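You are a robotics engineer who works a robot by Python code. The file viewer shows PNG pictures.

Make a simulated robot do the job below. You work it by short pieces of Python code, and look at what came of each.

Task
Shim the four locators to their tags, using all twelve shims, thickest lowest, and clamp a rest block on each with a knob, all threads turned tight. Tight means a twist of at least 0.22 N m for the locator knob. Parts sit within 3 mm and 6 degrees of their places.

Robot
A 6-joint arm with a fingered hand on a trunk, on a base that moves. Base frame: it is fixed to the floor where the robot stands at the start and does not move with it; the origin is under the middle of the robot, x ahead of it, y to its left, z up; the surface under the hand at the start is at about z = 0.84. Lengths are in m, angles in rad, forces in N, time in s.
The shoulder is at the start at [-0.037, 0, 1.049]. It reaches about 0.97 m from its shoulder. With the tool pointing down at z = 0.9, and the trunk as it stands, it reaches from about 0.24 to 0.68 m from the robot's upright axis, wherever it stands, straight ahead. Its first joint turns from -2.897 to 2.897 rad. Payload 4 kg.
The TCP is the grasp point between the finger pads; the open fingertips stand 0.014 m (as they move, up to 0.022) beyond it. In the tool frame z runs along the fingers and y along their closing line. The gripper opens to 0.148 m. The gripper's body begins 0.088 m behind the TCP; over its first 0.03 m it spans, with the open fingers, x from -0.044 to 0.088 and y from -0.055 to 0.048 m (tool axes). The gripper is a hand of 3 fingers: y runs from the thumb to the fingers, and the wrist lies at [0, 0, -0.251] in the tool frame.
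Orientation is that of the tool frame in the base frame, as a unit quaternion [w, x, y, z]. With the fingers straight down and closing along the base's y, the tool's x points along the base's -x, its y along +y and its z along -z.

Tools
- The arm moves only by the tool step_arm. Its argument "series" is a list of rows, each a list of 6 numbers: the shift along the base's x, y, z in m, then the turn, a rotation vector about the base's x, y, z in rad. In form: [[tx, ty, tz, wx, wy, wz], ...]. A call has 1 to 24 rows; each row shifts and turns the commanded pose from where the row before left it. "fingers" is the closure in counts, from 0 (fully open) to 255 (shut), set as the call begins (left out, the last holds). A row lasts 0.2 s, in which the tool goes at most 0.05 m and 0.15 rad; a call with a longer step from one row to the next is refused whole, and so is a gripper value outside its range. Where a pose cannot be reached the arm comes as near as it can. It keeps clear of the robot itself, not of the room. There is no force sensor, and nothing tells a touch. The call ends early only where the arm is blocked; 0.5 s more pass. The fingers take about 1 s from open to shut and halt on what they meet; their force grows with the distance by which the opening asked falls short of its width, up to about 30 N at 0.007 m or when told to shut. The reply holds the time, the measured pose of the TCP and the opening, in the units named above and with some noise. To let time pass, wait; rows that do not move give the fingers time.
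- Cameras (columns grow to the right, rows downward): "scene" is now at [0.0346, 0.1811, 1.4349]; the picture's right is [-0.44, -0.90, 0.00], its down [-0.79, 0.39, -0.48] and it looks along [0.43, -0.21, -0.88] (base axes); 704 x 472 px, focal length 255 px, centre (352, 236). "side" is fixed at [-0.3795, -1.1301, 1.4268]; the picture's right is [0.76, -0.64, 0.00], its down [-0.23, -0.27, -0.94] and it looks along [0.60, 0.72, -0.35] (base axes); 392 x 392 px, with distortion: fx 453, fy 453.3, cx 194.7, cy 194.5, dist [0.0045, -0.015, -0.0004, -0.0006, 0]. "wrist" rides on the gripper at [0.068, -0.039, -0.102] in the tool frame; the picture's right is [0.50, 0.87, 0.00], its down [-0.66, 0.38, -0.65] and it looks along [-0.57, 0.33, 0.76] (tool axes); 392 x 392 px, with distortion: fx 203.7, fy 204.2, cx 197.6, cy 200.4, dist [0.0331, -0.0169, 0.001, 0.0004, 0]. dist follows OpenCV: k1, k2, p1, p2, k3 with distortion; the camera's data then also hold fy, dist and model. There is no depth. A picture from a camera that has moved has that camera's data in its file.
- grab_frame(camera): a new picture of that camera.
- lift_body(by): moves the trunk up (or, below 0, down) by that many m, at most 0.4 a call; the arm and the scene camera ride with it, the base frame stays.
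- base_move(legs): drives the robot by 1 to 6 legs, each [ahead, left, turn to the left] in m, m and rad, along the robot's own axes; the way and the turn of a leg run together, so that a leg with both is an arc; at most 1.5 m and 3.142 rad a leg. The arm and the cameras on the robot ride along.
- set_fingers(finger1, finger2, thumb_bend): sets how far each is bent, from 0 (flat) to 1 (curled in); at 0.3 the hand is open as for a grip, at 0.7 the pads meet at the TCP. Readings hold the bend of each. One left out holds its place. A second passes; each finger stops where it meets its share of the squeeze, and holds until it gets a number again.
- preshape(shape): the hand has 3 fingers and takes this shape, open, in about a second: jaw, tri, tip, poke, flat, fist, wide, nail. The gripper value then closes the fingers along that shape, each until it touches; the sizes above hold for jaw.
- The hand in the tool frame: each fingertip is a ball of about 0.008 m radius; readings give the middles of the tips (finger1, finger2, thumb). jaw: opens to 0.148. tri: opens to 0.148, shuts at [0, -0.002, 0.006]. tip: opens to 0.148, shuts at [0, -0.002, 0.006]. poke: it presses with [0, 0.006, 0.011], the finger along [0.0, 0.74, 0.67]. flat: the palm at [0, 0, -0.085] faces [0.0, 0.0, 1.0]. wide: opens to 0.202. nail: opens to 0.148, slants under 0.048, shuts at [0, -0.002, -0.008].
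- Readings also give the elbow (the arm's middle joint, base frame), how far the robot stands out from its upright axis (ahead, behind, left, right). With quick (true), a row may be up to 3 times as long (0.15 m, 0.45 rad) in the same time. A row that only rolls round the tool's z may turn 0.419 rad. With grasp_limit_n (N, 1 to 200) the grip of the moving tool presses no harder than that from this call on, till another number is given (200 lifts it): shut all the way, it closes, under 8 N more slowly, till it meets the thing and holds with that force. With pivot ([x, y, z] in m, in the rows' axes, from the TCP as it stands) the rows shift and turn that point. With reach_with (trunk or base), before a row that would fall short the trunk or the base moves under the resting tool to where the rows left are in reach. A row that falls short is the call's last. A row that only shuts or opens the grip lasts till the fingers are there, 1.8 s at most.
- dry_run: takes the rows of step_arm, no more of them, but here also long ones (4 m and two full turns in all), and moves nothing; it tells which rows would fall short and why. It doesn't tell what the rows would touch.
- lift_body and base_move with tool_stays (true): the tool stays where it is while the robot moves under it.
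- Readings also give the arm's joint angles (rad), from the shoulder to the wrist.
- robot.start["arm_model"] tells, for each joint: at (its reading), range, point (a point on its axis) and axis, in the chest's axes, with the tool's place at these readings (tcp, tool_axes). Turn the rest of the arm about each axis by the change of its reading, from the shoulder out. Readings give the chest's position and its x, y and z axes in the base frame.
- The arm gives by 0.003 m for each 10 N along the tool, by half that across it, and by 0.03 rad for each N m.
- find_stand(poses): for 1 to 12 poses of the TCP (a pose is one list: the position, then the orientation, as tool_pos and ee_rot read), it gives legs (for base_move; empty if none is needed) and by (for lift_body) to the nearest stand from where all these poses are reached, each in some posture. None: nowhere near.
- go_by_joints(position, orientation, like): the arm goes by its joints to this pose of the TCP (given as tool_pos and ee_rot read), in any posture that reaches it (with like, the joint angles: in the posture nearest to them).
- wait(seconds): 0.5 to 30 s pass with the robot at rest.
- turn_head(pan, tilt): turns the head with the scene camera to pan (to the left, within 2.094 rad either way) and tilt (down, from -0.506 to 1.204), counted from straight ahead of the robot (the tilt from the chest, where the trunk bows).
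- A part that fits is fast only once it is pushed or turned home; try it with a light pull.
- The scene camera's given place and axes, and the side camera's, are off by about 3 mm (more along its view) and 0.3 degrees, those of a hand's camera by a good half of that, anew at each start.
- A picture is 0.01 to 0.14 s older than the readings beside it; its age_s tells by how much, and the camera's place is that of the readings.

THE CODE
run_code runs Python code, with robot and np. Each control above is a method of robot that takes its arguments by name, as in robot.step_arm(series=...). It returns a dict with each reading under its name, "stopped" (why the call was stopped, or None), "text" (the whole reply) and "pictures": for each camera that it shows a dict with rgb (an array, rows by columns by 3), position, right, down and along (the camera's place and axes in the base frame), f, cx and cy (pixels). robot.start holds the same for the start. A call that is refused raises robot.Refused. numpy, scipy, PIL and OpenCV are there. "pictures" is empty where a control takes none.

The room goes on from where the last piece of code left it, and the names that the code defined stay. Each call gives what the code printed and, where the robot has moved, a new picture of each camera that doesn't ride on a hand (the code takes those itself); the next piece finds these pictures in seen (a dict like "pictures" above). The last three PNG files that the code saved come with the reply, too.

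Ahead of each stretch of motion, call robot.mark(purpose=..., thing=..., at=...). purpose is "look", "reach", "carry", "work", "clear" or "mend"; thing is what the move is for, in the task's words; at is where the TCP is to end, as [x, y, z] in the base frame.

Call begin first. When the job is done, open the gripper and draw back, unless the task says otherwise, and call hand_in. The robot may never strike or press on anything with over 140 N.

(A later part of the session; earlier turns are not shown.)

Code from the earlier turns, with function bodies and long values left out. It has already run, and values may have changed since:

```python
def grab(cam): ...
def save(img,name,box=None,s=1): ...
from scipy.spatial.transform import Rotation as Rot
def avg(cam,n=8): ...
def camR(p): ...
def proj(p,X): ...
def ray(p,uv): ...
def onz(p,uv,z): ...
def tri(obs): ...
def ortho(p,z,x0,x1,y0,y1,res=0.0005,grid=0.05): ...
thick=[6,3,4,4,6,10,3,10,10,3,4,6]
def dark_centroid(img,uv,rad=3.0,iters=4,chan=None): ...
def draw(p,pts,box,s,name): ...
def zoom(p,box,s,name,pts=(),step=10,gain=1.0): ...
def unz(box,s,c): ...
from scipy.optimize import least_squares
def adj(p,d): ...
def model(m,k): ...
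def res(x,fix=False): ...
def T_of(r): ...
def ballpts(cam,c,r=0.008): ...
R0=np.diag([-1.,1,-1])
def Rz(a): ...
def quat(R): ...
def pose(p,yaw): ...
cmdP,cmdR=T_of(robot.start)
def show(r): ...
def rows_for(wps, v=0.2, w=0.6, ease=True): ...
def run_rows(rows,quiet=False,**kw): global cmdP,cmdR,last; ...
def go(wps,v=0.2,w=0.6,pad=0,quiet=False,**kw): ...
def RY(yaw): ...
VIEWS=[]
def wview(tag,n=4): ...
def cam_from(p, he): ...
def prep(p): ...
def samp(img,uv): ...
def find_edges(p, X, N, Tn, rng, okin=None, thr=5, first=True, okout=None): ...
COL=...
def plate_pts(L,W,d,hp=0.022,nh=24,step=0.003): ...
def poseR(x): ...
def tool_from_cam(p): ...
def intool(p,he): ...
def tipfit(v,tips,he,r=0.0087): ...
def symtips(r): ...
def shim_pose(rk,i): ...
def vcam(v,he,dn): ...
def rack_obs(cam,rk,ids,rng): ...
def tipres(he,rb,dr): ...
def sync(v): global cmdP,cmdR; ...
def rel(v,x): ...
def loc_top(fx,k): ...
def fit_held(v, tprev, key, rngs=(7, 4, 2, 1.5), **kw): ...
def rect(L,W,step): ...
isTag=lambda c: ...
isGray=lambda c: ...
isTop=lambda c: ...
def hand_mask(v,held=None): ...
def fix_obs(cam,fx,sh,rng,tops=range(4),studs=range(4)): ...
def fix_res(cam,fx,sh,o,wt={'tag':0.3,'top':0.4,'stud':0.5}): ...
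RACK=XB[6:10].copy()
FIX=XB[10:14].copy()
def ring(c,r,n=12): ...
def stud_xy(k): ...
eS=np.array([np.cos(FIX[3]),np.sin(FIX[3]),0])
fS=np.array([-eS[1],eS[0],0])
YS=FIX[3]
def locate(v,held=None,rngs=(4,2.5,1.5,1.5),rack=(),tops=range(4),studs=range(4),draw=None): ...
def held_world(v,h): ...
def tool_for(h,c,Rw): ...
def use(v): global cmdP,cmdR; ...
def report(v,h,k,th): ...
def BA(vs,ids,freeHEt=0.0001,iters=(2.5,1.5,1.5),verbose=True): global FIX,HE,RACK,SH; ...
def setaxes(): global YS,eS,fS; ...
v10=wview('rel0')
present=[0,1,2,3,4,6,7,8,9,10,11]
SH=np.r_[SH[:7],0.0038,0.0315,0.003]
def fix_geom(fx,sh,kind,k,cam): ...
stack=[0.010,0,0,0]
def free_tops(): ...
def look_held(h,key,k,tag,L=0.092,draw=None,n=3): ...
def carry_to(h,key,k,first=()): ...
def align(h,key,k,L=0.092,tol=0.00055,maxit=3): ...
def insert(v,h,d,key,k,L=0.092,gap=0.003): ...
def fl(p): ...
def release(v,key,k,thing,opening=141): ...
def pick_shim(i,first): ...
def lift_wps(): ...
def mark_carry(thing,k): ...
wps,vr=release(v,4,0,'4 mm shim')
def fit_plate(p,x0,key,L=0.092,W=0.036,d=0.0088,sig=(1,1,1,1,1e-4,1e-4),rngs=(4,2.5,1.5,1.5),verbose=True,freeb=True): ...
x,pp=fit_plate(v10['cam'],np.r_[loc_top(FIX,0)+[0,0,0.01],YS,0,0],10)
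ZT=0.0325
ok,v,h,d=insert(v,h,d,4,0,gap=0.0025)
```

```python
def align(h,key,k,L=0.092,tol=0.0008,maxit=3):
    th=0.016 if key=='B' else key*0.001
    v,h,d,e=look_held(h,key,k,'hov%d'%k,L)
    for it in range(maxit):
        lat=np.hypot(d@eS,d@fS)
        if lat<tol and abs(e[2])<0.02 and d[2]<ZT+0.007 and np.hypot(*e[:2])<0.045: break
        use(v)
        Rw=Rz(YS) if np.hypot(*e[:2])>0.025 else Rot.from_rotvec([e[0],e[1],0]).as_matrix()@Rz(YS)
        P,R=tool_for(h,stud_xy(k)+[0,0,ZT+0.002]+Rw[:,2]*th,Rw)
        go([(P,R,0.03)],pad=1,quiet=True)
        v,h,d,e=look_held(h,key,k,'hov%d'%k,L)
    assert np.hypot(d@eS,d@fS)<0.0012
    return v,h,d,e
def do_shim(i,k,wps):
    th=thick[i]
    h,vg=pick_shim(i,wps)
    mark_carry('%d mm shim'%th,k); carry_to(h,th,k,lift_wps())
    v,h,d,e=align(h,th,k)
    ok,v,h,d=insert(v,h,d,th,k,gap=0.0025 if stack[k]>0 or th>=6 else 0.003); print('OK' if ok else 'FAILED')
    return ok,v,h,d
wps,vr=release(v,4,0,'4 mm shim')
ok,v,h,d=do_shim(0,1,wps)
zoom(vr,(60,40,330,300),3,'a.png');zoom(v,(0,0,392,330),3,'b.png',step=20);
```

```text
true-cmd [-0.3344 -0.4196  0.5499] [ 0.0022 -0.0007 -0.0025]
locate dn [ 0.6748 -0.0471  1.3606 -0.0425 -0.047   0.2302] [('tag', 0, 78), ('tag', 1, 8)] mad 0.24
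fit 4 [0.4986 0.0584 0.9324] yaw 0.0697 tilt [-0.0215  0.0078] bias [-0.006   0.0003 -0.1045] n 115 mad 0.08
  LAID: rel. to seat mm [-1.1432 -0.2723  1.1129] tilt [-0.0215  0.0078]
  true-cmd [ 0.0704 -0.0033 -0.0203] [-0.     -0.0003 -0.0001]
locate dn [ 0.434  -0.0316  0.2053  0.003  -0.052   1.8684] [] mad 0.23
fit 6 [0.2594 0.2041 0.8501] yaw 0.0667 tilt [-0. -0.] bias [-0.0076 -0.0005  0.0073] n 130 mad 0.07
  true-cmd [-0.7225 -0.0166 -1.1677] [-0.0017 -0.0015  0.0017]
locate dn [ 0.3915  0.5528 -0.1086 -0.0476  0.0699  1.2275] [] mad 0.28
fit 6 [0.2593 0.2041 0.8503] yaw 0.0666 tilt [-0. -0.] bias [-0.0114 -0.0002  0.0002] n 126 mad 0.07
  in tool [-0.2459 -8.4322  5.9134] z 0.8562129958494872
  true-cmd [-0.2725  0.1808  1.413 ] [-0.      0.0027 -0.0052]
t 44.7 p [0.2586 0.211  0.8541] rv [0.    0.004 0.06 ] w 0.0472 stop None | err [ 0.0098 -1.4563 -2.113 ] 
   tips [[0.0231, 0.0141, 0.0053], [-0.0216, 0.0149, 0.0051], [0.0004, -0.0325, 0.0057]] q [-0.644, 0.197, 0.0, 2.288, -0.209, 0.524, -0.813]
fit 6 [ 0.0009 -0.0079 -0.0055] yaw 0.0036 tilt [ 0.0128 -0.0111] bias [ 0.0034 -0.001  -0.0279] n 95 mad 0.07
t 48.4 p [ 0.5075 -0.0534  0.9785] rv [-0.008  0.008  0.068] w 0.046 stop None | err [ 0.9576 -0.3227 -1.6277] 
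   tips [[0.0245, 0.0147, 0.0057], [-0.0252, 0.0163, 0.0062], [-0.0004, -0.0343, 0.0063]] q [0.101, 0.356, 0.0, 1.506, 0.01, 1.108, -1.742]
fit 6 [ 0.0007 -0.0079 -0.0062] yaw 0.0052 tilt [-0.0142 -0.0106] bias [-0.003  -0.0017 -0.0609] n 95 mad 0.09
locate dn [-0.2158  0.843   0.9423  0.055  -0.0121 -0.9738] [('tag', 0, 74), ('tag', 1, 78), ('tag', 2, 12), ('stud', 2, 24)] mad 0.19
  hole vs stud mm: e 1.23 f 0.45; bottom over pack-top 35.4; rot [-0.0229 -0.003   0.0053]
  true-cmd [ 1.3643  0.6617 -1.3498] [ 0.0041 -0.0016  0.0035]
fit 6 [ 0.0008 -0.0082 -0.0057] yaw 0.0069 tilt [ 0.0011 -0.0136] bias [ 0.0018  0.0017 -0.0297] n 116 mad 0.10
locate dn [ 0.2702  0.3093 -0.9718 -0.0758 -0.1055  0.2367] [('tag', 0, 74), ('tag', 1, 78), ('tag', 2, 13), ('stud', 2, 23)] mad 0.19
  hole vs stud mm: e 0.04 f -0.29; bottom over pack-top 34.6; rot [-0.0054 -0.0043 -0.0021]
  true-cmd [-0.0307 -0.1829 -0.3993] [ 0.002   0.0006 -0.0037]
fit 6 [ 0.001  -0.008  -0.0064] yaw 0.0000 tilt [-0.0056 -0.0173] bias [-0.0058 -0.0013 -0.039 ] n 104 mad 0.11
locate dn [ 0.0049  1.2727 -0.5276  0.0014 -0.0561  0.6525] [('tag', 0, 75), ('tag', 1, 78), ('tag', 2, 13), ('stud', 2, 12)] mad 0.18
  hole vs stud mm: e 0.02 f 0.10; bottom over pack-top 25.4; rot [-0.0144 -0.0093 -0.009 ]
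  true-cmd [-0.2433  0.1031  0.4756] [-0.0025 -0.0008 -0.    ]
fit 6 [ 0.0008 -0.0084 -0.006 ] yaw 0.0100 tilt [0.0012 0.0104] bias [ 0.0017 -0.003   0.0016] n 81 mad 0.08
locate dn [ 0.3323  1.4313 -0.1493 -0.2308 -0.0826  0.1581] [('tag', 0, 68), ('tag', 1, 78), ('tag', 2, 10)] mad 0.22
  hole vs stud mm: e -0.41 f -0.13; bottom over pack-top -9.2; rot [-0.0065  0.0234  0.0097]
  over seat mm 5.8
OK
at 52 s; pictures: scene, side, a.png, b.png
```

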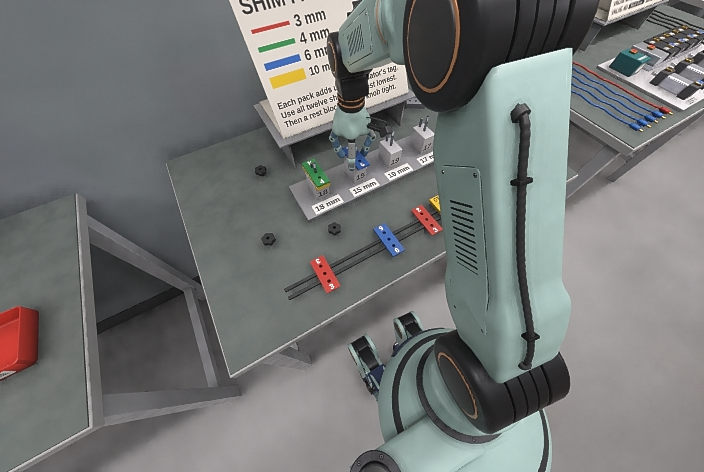

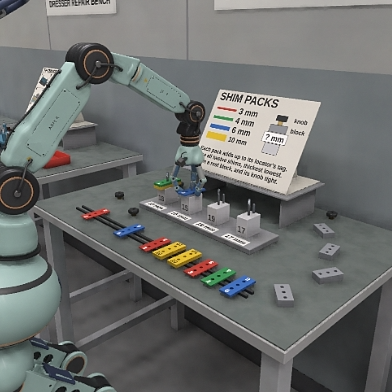

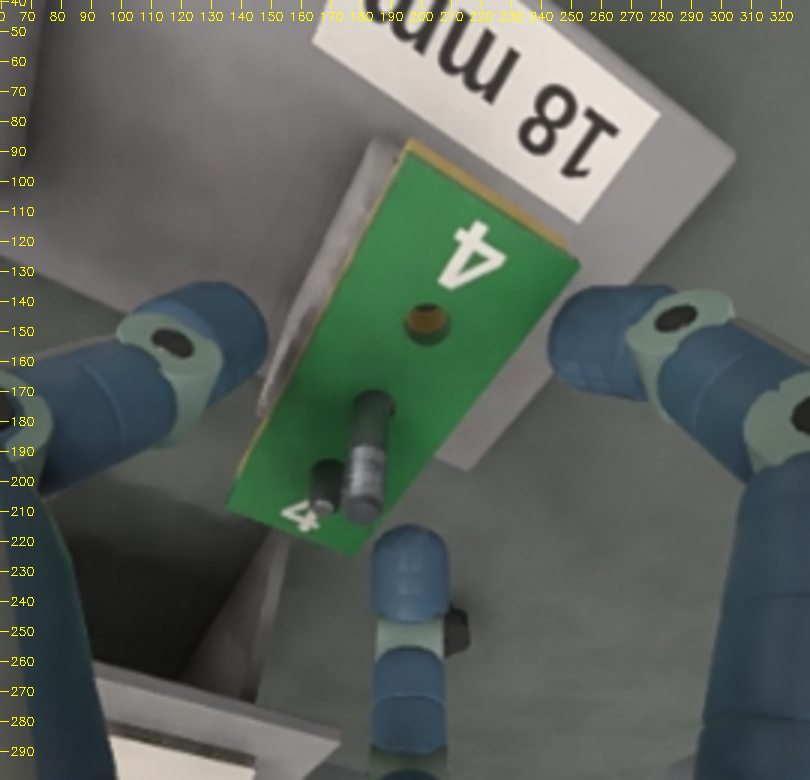

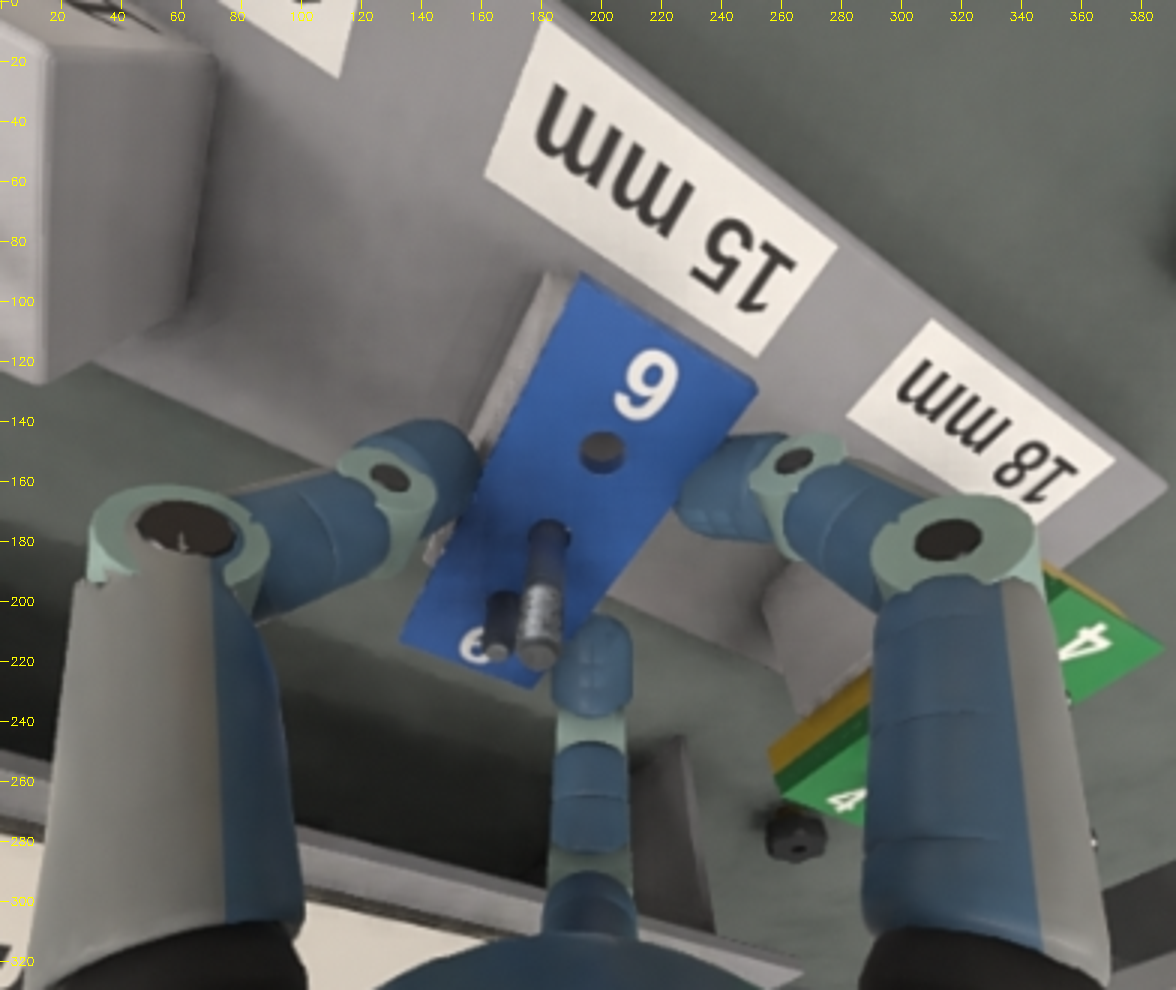

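```python
COL[6]=lambda c:c[2]>80 and c[2]>1.5*c[1] and c[2]>1.8*c[0]
wps,vr=release(v,6,1,'6 mm shim')
ok,v,h,d=do_shim(4,1,wps)
zoom(vr,(60,40,330,300),3,'a.png');zoom(v,(0,0,392,330),3,'b.png',step=20);
```

```text
true-cmd [-0.1077  0.0826  2.9864] [ 0.003   0.0046 -0.0002]
locate dn [-0.0374  1.1608  1.8695 -0.0168  0.0033 -0.5693] [('tag', 0, 41), ('tag', 1, 78), ('tag', 2, 10)] mad 0.21
fit 6 [ 0.5083 -0.0615  0.9225] yaw 0.0923 tilt [-0.0125 -0.0005] bias [-0.0056 -0.007  -0.094 ] n 114 mad 0.06
  LAID: rel. to seat mm [ 0.3732 -0.4717  0.237 ] tilt [-0.0125 -0.0005]
  true-cmd [ 0.659  -0.3025 -3.1477] [-0.0026 -0.0054  0.0006]
locate dn [ 0.084   0.8401  0.9001  0.013  -0.0335 -0.0229] [('tag', 0, 33), ('tag', 1, 19)] mad 0.28
fit 6 [ 0.2762 -0.0434  0.8502] yaw 0.0667 tilt [-0. -0.] bias [-0.0115 -0.0004  0.031 ] n 147 mad 0.07
  true-cmd [0.1639 0.192  1.0485] [-0.0015  0.0044 -0.    ]
locate dn [-1.035  -0.2967 -0.1493 -0.0391 -0.0784  0.1526] [('tag', 0, 17), ('tag', 1, 13)] mad 0.19
fit 6 [ 0.2762 -0.0433  0.8502] yaw 0.0653 tilt [-0. -0.] bias [-0.0061 -0.0026  0.0073] n 139 mad 0.07
  in tool [-1.1736 -8.4098  5.2777] z 0.855454081446634
  true-cmd [-1.1649  0.1293  0.6541] [ 0.0021 -0.0002 -0.0001]
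t 57.2 p [ 0.2738 -0.0362  0.8544] rv [ 0.002 -0.002  0.066] w 0.0511 stop None | err [-0.6371 -1.157  -1.0541] 
   tips [[0.0229, 0.0151, 0.0042], [-0.0228, 0.0148, 0.0034], [-0.0002, -0.0339, 0.0052]] q [0.124, 0.075, 0.0, 2.445, 0.058, 0.44, -1.81]
fit 6 [ 0.0012 -0.0078 -0.0048] yaw -0.0082 tilt [-0.0023  0.0004] bias [-0.0066 -0.0063 -0.0027] n 145 mad 0.08
t 59.9 p [ 0.5068 -0.054   0.98  ] rv [ 0.    -0.002  0.078] w 0.0473 stop None | err [ 0.6795 -0.6651  0.4409] 
   tips [[0.0247, 0.0143, 0.0048], [-0.0241, 0.014, 0.0043], [0.001, -0.0334, 0.0061]] q [0.108, 0.347, 0.0, 1.513, 0.024, 1.098, -1.765]
fit 6 [ 0.0014 -0.0085 -0.0062] yaw -0.0097 tilt [ 0.0072 -0.0098] bias [ 0.0052 -0.0022 -0.0856] n 139 mad 0.10
locate dn [ 0.1411  0.3103  0.0697  0.0119 -0.0492  1.6749] [('tag', 0, 74), ('tag', 1, 64), ('tag', 2, 10), ('stud', 2, 26)] mad 0.20
  hole vs stud mm: e 2.03 f -0.88; bottom over pack-top 37.4; rot [ 0.0096 -0.012  -0.0007]
  true-cmd [ 1.7076 -0.0842  1.3606] [-0.0006 -0.0024  0.0008]
fit 6 [ 0.0013 -0.0086 -0.006 ] yaw -0.0080 tilt [ 0.0046 -0.0061] bias [-0.0001 -0.0009 -0.0594] n 139 mad 0.10
locate dn [ 0.8677  1.8531  0.0229  0.0649 -0.1351 -0.1495] [('tag', 0, 74), ('tag', 1, 78), ('tag', 2, 12), ('stud', 2, 21)] mad 0.20
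  hole vs stud mm: e -1.25 f -0.61; bottom over pack-top 34.1; rot [ 0.0061 -0.0087  0.0007]
  true-cmd [-1.0606 -0.5762 -0.6414] [-0.0006 -0.0002 -0.001 ]
fit 6 [ 0.0014 -0.0086 -0.0062] yaw -0.0095 tilt [ 0.007  -0.0091] bias [ 0.0041 -0.0011 -0.0824] n 139 mad 0.09
locate dn [-1.14    1.8391 -0.6215  0.102  -0.0768 -0.1284] [('tag', 0, 74), ('tag', 1, 75), ('tag', 2, 10), ('stud', 2, 20)] mad 0.18
  hole vs stud mm: e 1.10 f 0.13; bottom over pack-top 33.9; rot [ 0.0074 -0.0122 -0.0011]
  true-cmd [ 0.9683  0.148  -0.4145] [-0.0013 -0.0008  0.0004]
fit 6 [ 0.0013 -0.0086 -0.006 ] yaw -0.0082 tilt [ 0.0049 -0.0063] bias [ 0.0008 -0.0005 -0.0649] n 141 mad 0.10
locate dn [-0.0728  0.5371  0.1667  0.1289 -0.0422 -0.0783] [('tag', 0, 74), ('tag', 1, 78), ('tag', 2, 11), ('stud', 2, 20)] mad 0.18
  hole vs stud mm: e -0.49 f -0.31; bottom over pack-top 33.7; rot [ 0.0061 -0.0103  0.0006]
  true-cmd [-0.3727 -0.2802 -0.9397] [ 0.0009 -0.0007 -0.0007]
fit 6 [ 0.0015 -0.0085 -0.0063] yaw -0.0088 tilt [ 0.0065 -0.0086] bias [-0.0001 -0.0007 -0.0752] n 136 mad 0.11
locate dn [-0.1871  1.3296  1.122  -0.0533 -0.0101 -0.2386] [('tag', 0, 75), ('tag', 1, 78), ('tag', 2, 10), ('stud', 2, 9)] mad 0.22
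  hole vs stud mm: e 0.08 f -0.57; bottom over pack-top 25.5; rot [ 0.0099 -0.0127  0.0002]
  true-cmd [ 0.064  -0.6106  0.3064] [ 0.0022 -0.0002  0.0002]
fit 6 [ 0.0015 -0.0086 -0.0062] yaw -0.0094 tilt [ 0.0047 -0.0087] bias [ 0.0039 -0.0023 -0.0772] n 113 mad 0.10
locate dn [-0.4602  0.7063 -0.7396 -0.0137  0.0276 -1.1974] [('tag', 0, 70), ('tag', 1, 78), ('tag', 2, 9)] mad 0.21
  hole vs stud mm: e -0.25 f 0.48; bottom over pack-top -6.6; rot [ 0.0062 -0.0143 -0.0005]
  over seat mm 2.4
OK
at 63 s; pictures: scene, side, a.png, b.png
```

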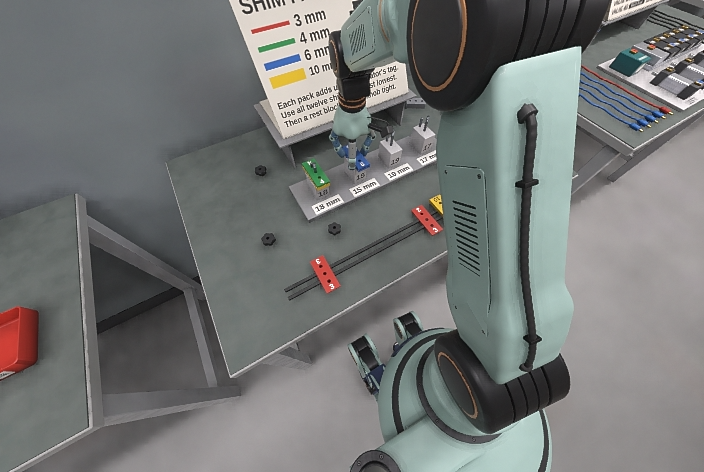

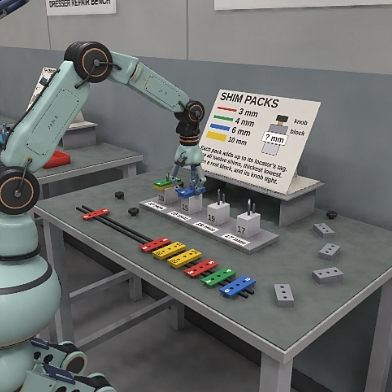

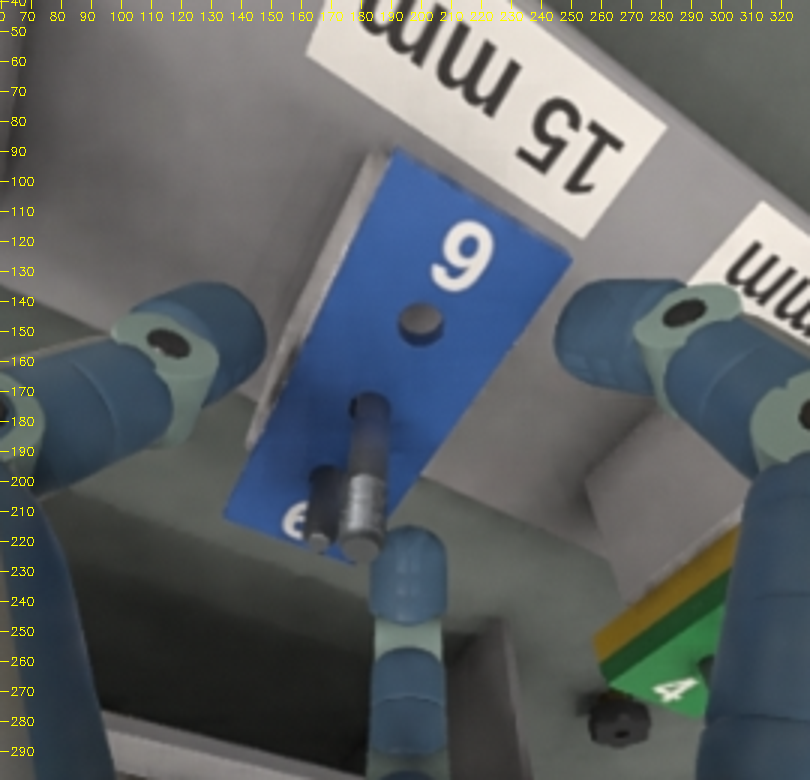

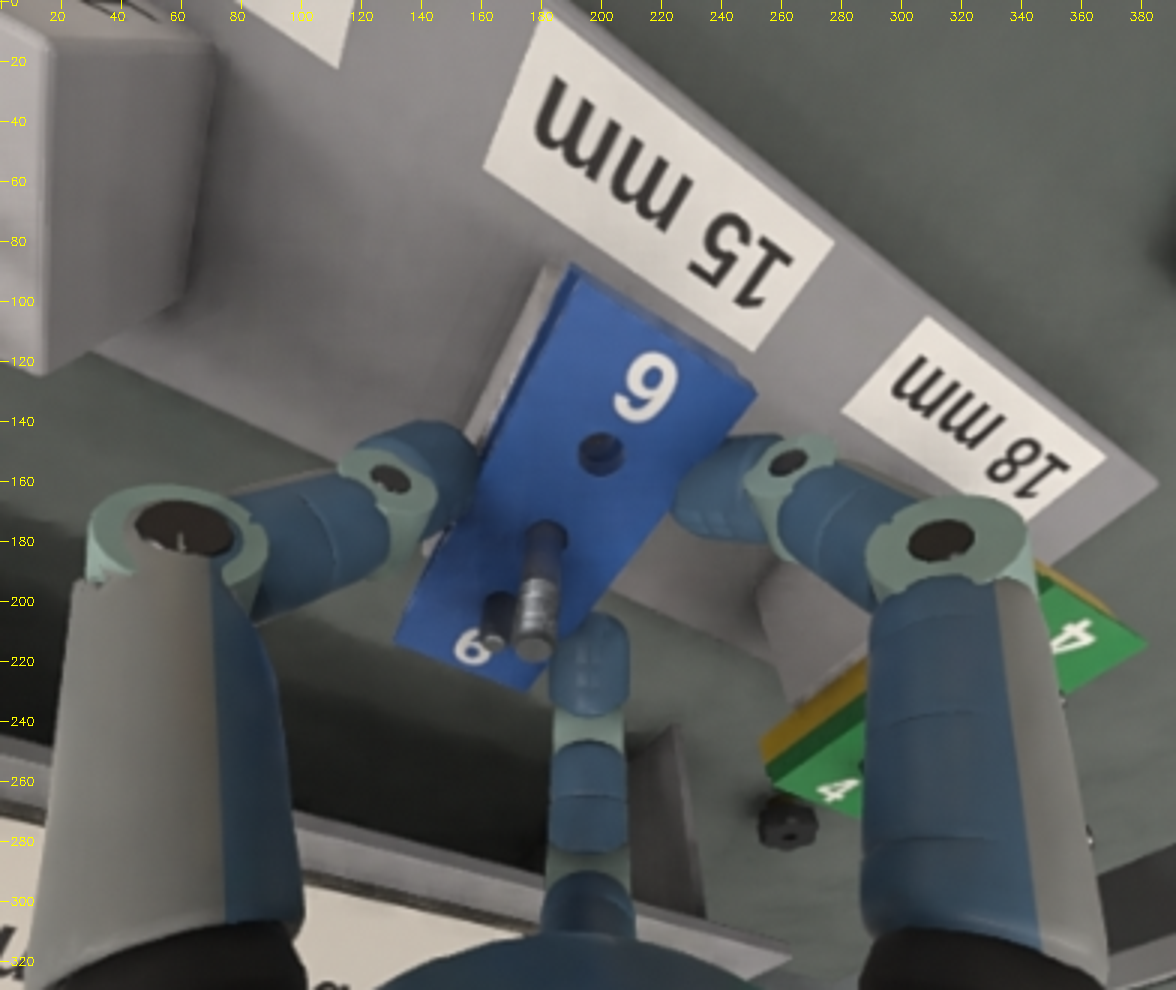

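```python
def align(h,key,k,L=0.092,tol=0.0009,maxit=3):
    th=0.016 if key=='B' else key*0.001
    v,h,d,e=look_held(h,key,k,'hov%d'%k,L)
    for it in range(maxit):
        lat=np.hypot(d@eS,d@fS)
        if lat<tol and abs(e[2])<0.02 and d[2]<ZT+0.007 and np.hypot(*e[:2])<0.045: break
        use(v)
        Rw=Rz(YS) if np.hypot(*e[:2])>0.025 else Rot.from_rotvec([e[0],e[1],0]).as_matrix()@Rz(YS)
        P,R=tool_for(h,stud_xy(k)+[d[0]*0.28,d[1]*0.28,ZT+0.002]+Rw[:,2]*th,Rw)
        go([(P,R,0.03)],pad=1,quiet=True)
        v,h,d,e=look_held(h,key,k,'hov%d'%k,L)
    assert np.hypot(d@eS,d@fS)<0.0012
    return v,h,d,e
wps,vr=release(v,6,1,'6 mm shim')
h,vg=pick_shim(1,wps)
mark_carry('3 mm shim',1)
go(lift_wps())
v=wview('lift1',2); h,pp=fit_held(v,h,3)
zoom(vr,(60,40,330,300),3,'a.png');zoom(v,(60,40,330,300),4,'b.png',pp);
```

```text
true-cmd [-0.3745  0.8885 -0.2318] [-0.002  -0.0014  0.0001]
locate dn [-0.4061  0.9231  0.5634 -0.0593  0.0182  1.1766] [('tag', 0, 43), ('tag', 1, 78), ('tag', 2, 9)] mad 0.19
fit 6 [ 0.5072 -0.0611  0.9284] yaw 0.0719 tilt [-0.0097 -0.0009] bias [ 0.0042 -0.0037 -0.0892] n 114 mad 0.08
  LAID: rel. to seat mm [-0.6853 -0.0877  0.1768] tilt [-0.0097 -0.0009]
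  true-cmd [ 0.0724 -0.0022 -1.0804] [0.0008 0.0018 0.    ]
locate dn [ 0.688   0.8491 -0.5499 -0.004   0.007   0.2616] [] mad 0.26
fit 3 [0.2634 0.1421 0.8474] yaw 0.0663 tilt [ 0. -0.] bias [-0.0045 -0.0017  0.0406] n 149 mad 0.07
  true-cmd [0.6656 0.394  1.0282] [-0.0025  0.0002 -0.0005]
locate dn [ 0.2312 -0.1854 -0.6229 -0.0503 -0.0394  0.1271] [] mad 0.26
fit 3 [0.2636 0.1422 0.8472] yaw 0.0663 tilt [ 0. -0.] bias [ 0.0014 -0.0018  0.0272] n 139 mad 0.05
  in tool [-1.3048 -8.1678  8.0228] z 0.8552273974820456
  true-cmd [-1.179  -0.0321  1.7274] [-0.0016 -0.0003  0.0003]
t 69.2 p [0.2608 0.1484 0.8533] rv [-0.006 -0.004  0.066] w 0.0504 stop None | err [-0.915  -1.8916 -1.9274] 
   tips [[0.0229, 0.0146, 0.0037], [-0.0229, 0.0146, 0.0041], [-0.0003, -0.034, 0.0054]] q [-0.487, 0.133, 0.0, 2.382, -0.194, 0.476, -0.986]
fit 3 [ 0.0012 -0.0082 -0.0071] yaw 0.0023 tilt [0.0055 0.0002] bias [ 0.0041 -0.0062  0.028 ] n 141 mad 0.07
t 70.3 p [0.2617 0.1494 0.8872] rv [0.    0.    0.068] w 0.0481 stop None | err [-0.015  -0.8916 -3.0274] 
   tips [[0.0229, 0.014, 0.0039], [-0.0228, 0.0149, 0.0043], [-0.0004, -0.0337, 0.0058]] q [-0.494, 0.045, 0.0, 2.361, -0.157, 0.579, -1.019]
fit 3 [ 0.0012 -0.0084 -0.0077] yaw 0.0046 tilt [0.0179 0.0042] bias [-0.0032 -0.0074 -0.0154] n 139 mad 0.07
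at 70 s; pictures: scene, side, a.png, b.png
```

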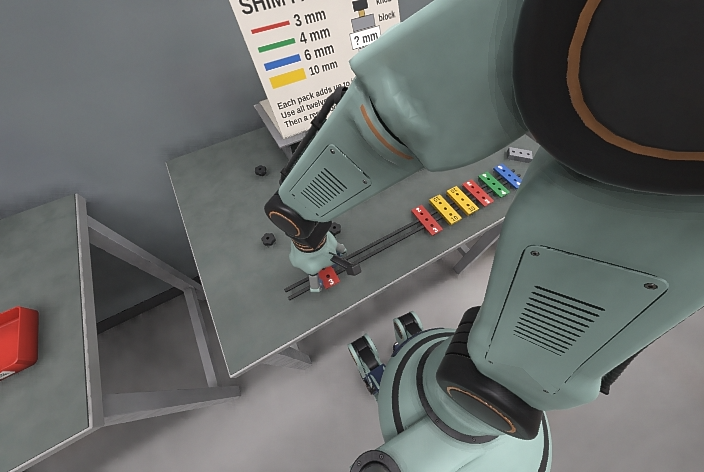

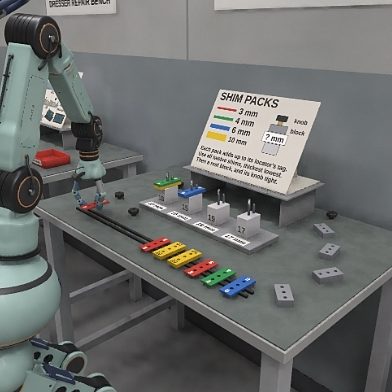

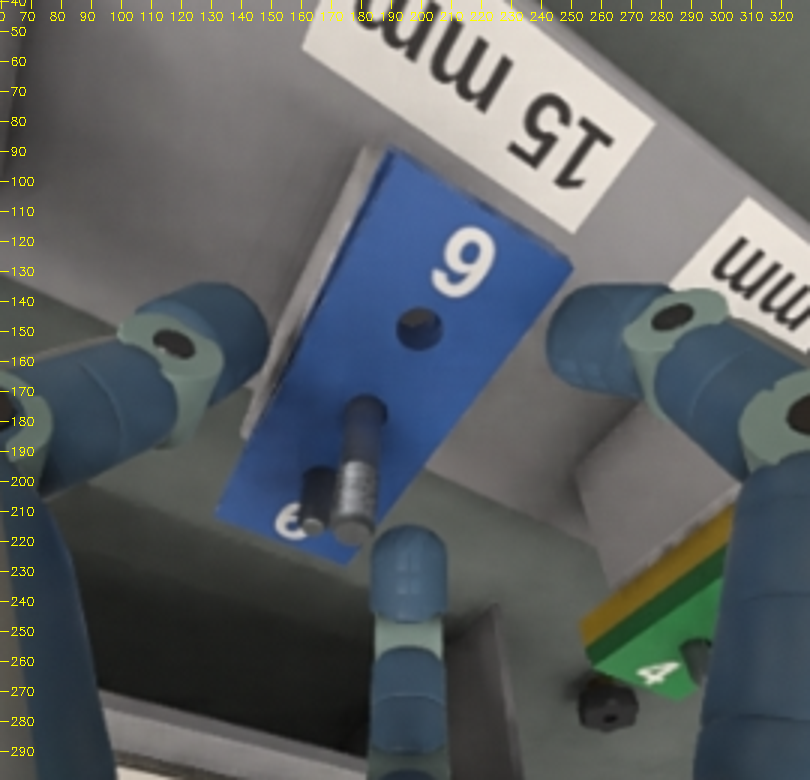

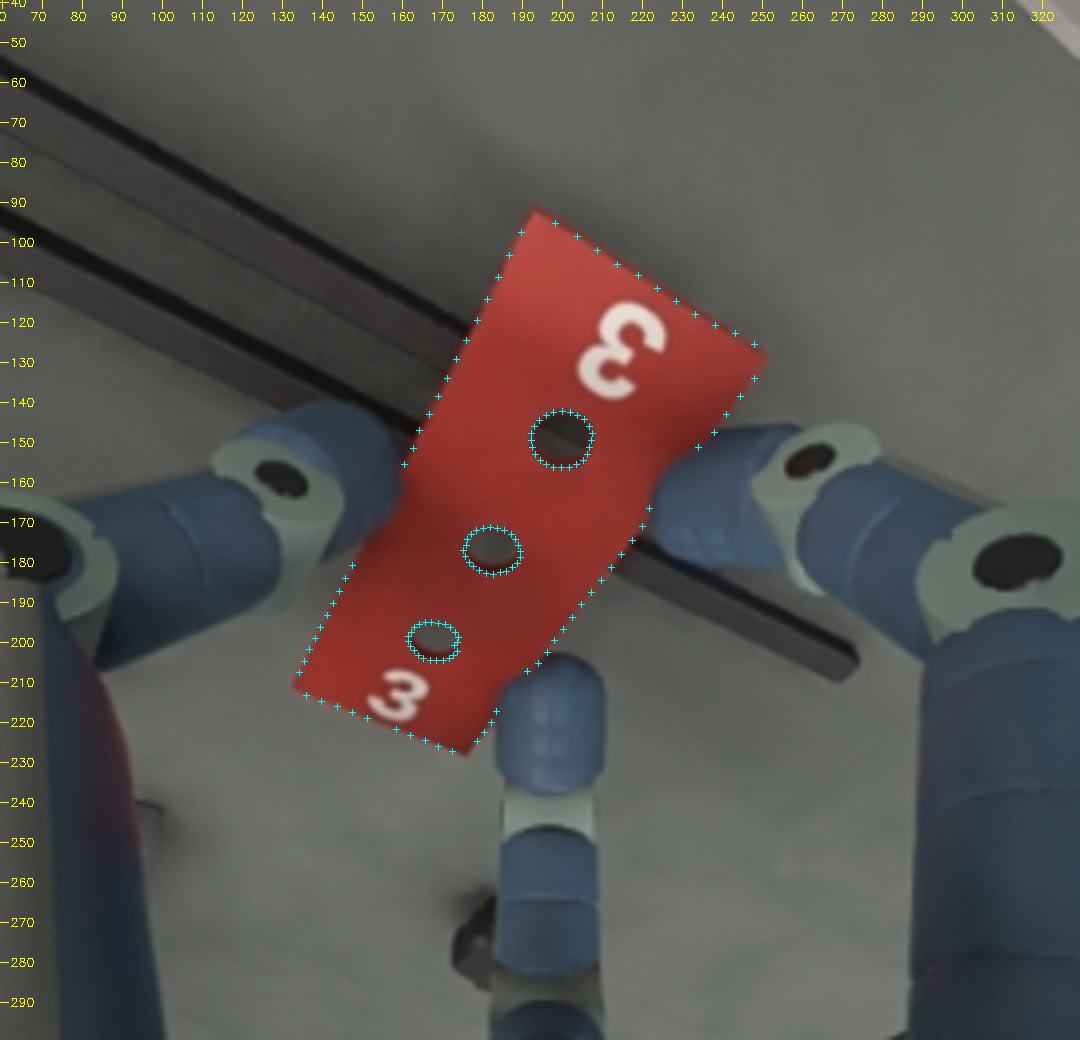

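```python
v['P'],v['R']=tool_from_cam(v); use(v)
carry_to(h,3,1)
v,h,d,e=align(h,3,1)
ok,v,h,d=insert(v,h,d,3,1,gap=0.0025); print(ok)
zoom(v,(0,0,392,330),3,'b.png',step=20);
```

```text
true-cmd [ 0.1145 -1.1873 -2.3785] [-0.0019 -0.0005 -0.0017]
t 73.2 p [ 0.5046 -0.0514  0.9789] rv [-0.012 -0.004  0.068] w 0.0462 stop None | err [-1.5497  1.146  -0.3643] 
   tips [[0.0212, 0.0148, 0.0036], [-0.021, 0.0155, 0.0044], [-0.0004, -0.0337, 0.0058]] q [0.099, 0.34, 0.0, 1.532, 0.009, 1.084, -1.742]
fit 3 [ 0.0015 -0.0075 -0.0079] yaw -0.0038 tilt [0.0258 0.0002] bias [0.006  0.01   0.0274] n 135 mad 0.11
locate dn [ 0.2333  0.1728 -0.5238 -0.0593 -0.0494 -0.2016] [('tag', 0, 74), ('tag', 1, 78), ('tag', 2, 13), ('stud', 2, 23)] mad 0.22
  hole vs stud mm: e -1.09 f 1.76; bottom over pack-top 36.7; rot [ 0.0153 -0.0036 -0.0026]
  true-cmd [-1.5036  0.6406 -0.4796] [ 0.0071 -0.      0.0057]
fit 3 [ 0.0015 -0.0074 -0.008 ] yaw -0.0020 tilt [0.0137 0.0003] bias [0.0026 0.0128 0.019 ] n 141 mad 0.10
locate dn [ 0.1855  0.7652 -0.2255 -0.2034 -0.0044  2.4356] [('tag', 0, 74), ('tag', 1, 76), ('tag', 2, 12), ('stud', 2, 22)] mad 0.23
  hole vs stud mm: e 0.28 f 0.97; bottom over pack-top 34.7; rot [ 0.0038 -0.0042 -0.0011]
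  true-cmd [0.618  0.4544 0.3389] [ 0.0006 -0.     -0.0028]
fit 3 [ 0.0014 -0.0074 -0.0084] yaw -0.0023 tilt [0.0068 0.0047] bias [0.0064 0.0085 0.0377] n 137 mad 0.10
locate dn [ 0.6289  0.1374 -0.0082 -0.021  -0.0513  0.319 ] [('tag', 0, 74), ('tag', 1, 78), ('tag', 2, 13), ('stud', 2, 24)] mad 0.20
  hole vs stud mm: e -0.15 f 0.23; bottom over pack-top 34.3; rot [-0.0046  0.0005 -0.0017]
  true-cmd [-0.1682 -0.0593  0.1499] [-0.0012  0.0008 -0.0014]
fit 3 [ 0.0015 -0.0063 -0.0082] yaw -0.0005 tilt [ 0.0136 -0.0059] bias [ 0.0047  0.0158 -0.0408] n 134 mad 0.13
locate dn [-0.8886  0.7502 -0.0228  0.0188 -0.0063 -0.5984] [('tag', 0, 75), ('tag', 1, 78), ('tag', 2, 12), ('stud', 2, 14)] mad 0.18
  hole vs stud mm: e 0.18 f 0.82; bottom over pack-top 26.1; rot [ 0.0022 -0.011   0.0003]
  true-cmd [ 0.0987 -0.2915  0.4322] [-0.0007 -0.0014  0.0002]
fit 3 [ 0.0011 -0.0062 -0.0082] yaw -0.0051 tilt [ 0.0251 -0.0387] bias [-0.0019  0.0029 -0.0082] n 102 mad 0.07
locate dn [-0.1265 -0.8655  0.3602 -0.318   0.0105  1.2458] [('tag', 0, 78), ('tag', 1, 78), ('tag', 2, 10)] mad 0.24
  hole vs stud mm: e 0.88 f 0.65; bottom over pack-top -0.9; rot [ 0.0171 -0.0414 -0.0041]
  over seat mm 2.1
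True
at 77 s; pictures: scene, side, b.png
```

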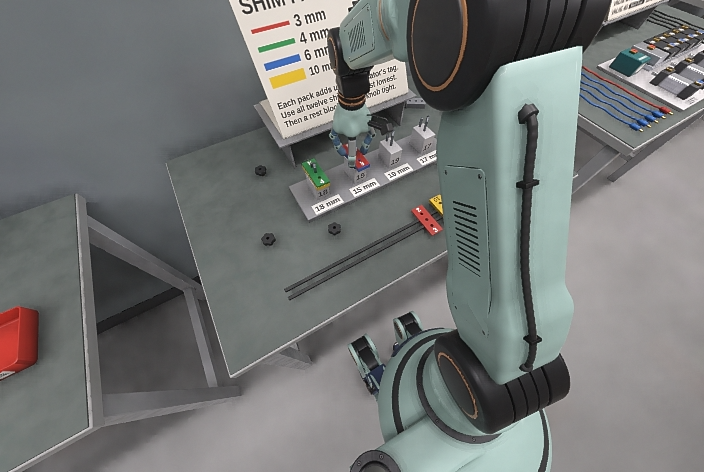

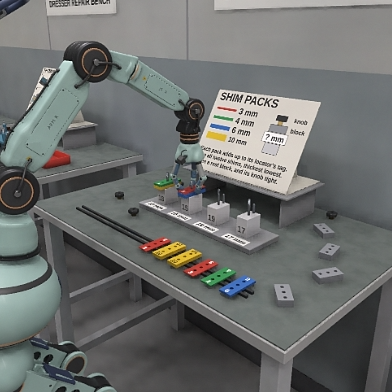

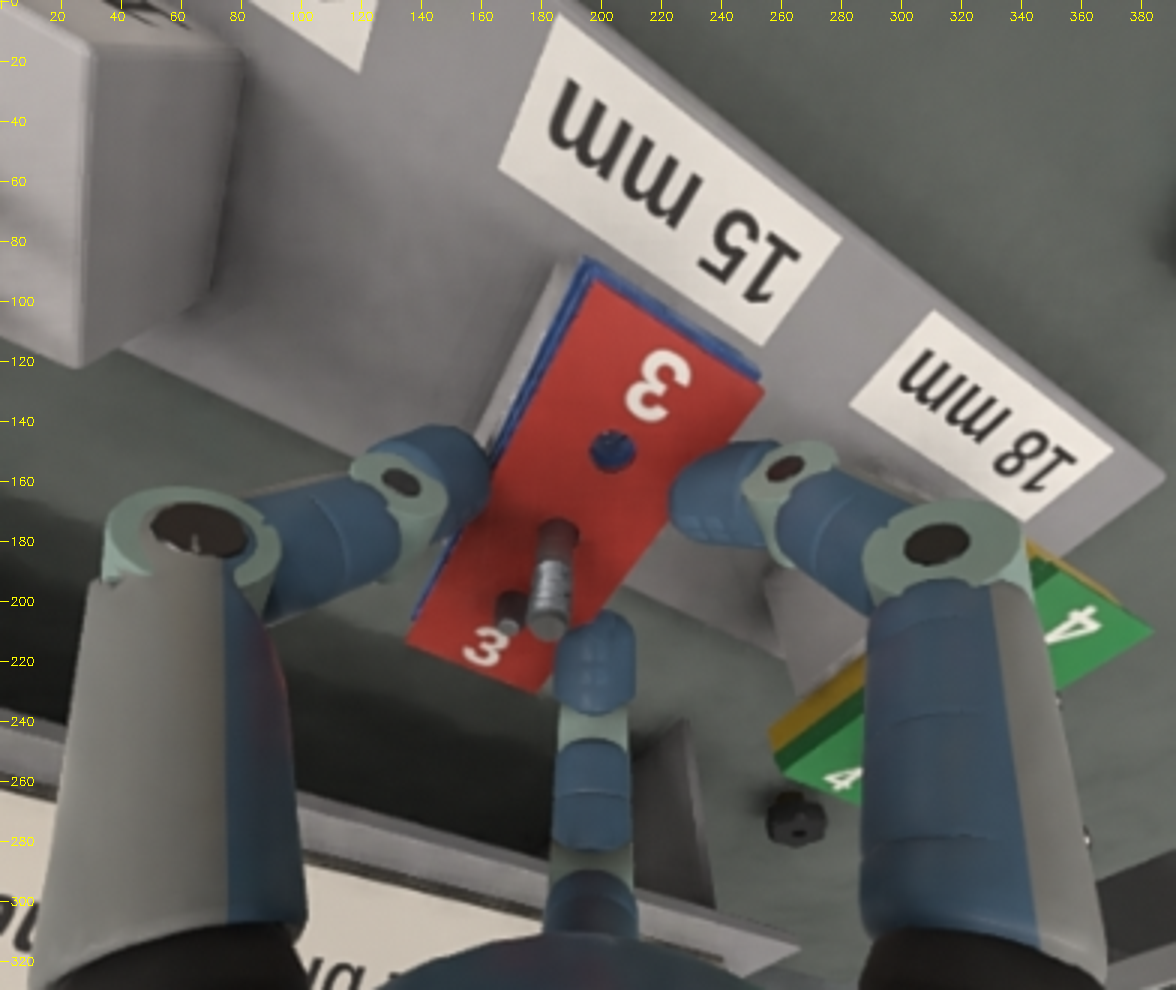

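```python
wps,vr=release(v,3,1,'3 mm shim')
ok,v,h,d=do_shim(7,2,wps)
zoom(vr,(60,40,330,300),3,'a.png');zoom(v,(0,0,392,330),3,'b.png',step=20);
```

```text
true-cmd [ 1.164   0.1292 -0.4974] [0.0013 0.0016 0.0003]
locate dn [-0.2256 -0.8528  0.1865 -0.1869  0.0235  1.3703] [('tag', 0, 45), ('tag', 1, 78), ('tag', 2, 10)] mad 0.24
fit 3 [ 0.5087 -0.0606  0.931 ] yaw 0.0657 tilt [-0.0088 -0.0031] bias [-0.005   0.0044 -0.0574] n 118 mad 0.08
  LAID: rel. to seat mm [ 0.7975  0.4652 -0.2235] tilt [-0.0088 -0.0031]
  true-cmd [-0.0454  0.1583 -0.2847] [0.0003 0.0004 0.0002]
locate dn [-0.4009  1.0071  0.8007  0.2209 -0.1309  0.0708] [('tag', 1, 23), ('tag', 2, 63)] mad 0.27
fit 10 [ 0.2887 -0.2289  0.8542] yaw 0.0659 tilt [ 0. -0.] bias [ 0.0138 -0.0023 -0.0007] n 150 mad 0.07
  true-cmd [0.4394 0.1034 1.7872] [ 0.0006 -0.0009  0.0007]
locate dn [ 0.7383  0.2429 -0.1438  0.1424 -0.2541  0.064 ] [('tag', 2, 42)] mad 0.29
fit 10 [ 0.2887 -0.2289  0.8543] yaw 0.0664 tilt [0. 0.] bias [ 0.0105 -0.0013 -0.0125] n 137 mad 0.08
  in tool [-0.1291 -8.3723  3.3125] z 0.8575676796862727
  true-cmd [-0.1757  0.1613  1.0677] [-0.0011 -0.0009  0.0012]
t 83.3 p [ 0.2867 -0.2209  0.8565] rv [ 0.002 -0.002  0.066] w 0.0462 stop None | err [-1.2601 -0.3068 -1.0677] 
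   tips [[0.0219, 0.0143, 0.0041], [-0.0211, 0.0154, 0.0038], [-0.0001, -0.0329, 0.0066]] q [0.623, 0.243, 0.0, 2.194, 0.199, 0.567, -2.419]
fit 10 [ 0.0004 -0.008  -0.0023] yaw 0.0041 tilt [0.0047 0.0057] bias [-0.0023 -0.0009 -0.0273] n 145 mad 0.06
t 86.1 p [ 0.515  -0.1722  0.9779] rv [-0.004 -0.004  0.068] w 0.0463 stop None | err [-0.0749  0.5796 -3.1461] 
   tips [[0.0254, 0.015, 0.0066], [-0.0245, 0.0167, 0.0053], [-0.0001, -0.0329, 0.0066]] q [0.323, 0.438, 0.0, 1.375, 0.059, 1.15, -1.981]
fit 10 [ 0.0006 -0.0077 -0.0039] yaw 0.0063 tilt [-0.0155 -0.0041] bias [-0.0006 -0.0061 -0.0209] n 143 mad 0.09
locate dn [ 0.6681  0.2666  0.2381  0.1058 -0.1366 -0.4377] [('tag', 0, 49), ('tag', 1, 77), ('tag', 2, 78), ('tag', 3, 10), ('stud', 3, 21)] mad 0.18
  hole vs stud mm: e 1.22 f 0.95; bottom over pack-top 34.0; rot [-0.0217 -0.009   0.0063]
  true-cmd [ 0.8851  0.99   -1.9425] [-0.0023  0.0023  0.004 ]
fit 10 [ 0.0006 -0.0077 -0.0039] yaw 0.0067 tilt [-0.0162 -0.0036] bias [-0.0012 -0.0038 -0.0239] n 139 mad 0.08
locate dn [ 1.309  -0.0505 -0.1653 -0.2571 -0.1056  1.1751] [('tag', 0, 49), ('tag', 1, 78), ('tag', 2, 78), ('tag', 3, 13), ('stud', 3, 25)] mad 0.19
  hole vs stud mm: e 0.33 f -0.79; bottom over pack-top 34.7; rot [-0.0215 -0.0083 -0.0022]
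  true-cmd [ 0.0948 -1.0541  0.1692] [ 0.0011  0.0002 -0.0026]
fit 10 [ 0.0005 -0.0078 -0.0038] yaw 0.0075 tilt [-0.0173 -0.0024] bias [-0.0021 -0.0047 -0.0221] n 140 mad 0.08
locate dn [ 0.2581  0.4936 -0.2579 -0.0928 -0.1703  0.8819] [('tag', 0, 43), ('tag', 1, 78), ('tag', 2, 78), ('tag', 3, 11), ('stud', 3, 11)] mad 0.17
  hole vs stud mm: e 0.08 f 0.44; bottom over pack-top 25.9; rot [-0.0234 -0.0073 -0.0012]
  true-cmd [0.0129 0.7404 0.2505] [-0.0008 -0.      0.0002]
fit 10 [ 0.0007 -0.008  -0.0038] yaw 0.0080 tilt [-0.0084  0.0064] bias [-0.0004  0.0019 -0.0461] n 104 mad 0.06
locate dn [ 0.0264  1.4807 -0.5232 -1.6929 -0.0344 -0.6213] [('tag', 0, 21), ('tag', 1, 69), ('tag', 2, 78), ('tag', 3, 10)] mad 0.21
  hole vs stud mm: e -0.77 f -0.12; bottom over pack-top -13.8; rot [-0.0152  0.0005 -0.0002]
  over seat mm 5.2
OK
at 89 s; pictures: scene, side, a.png, b.png
```

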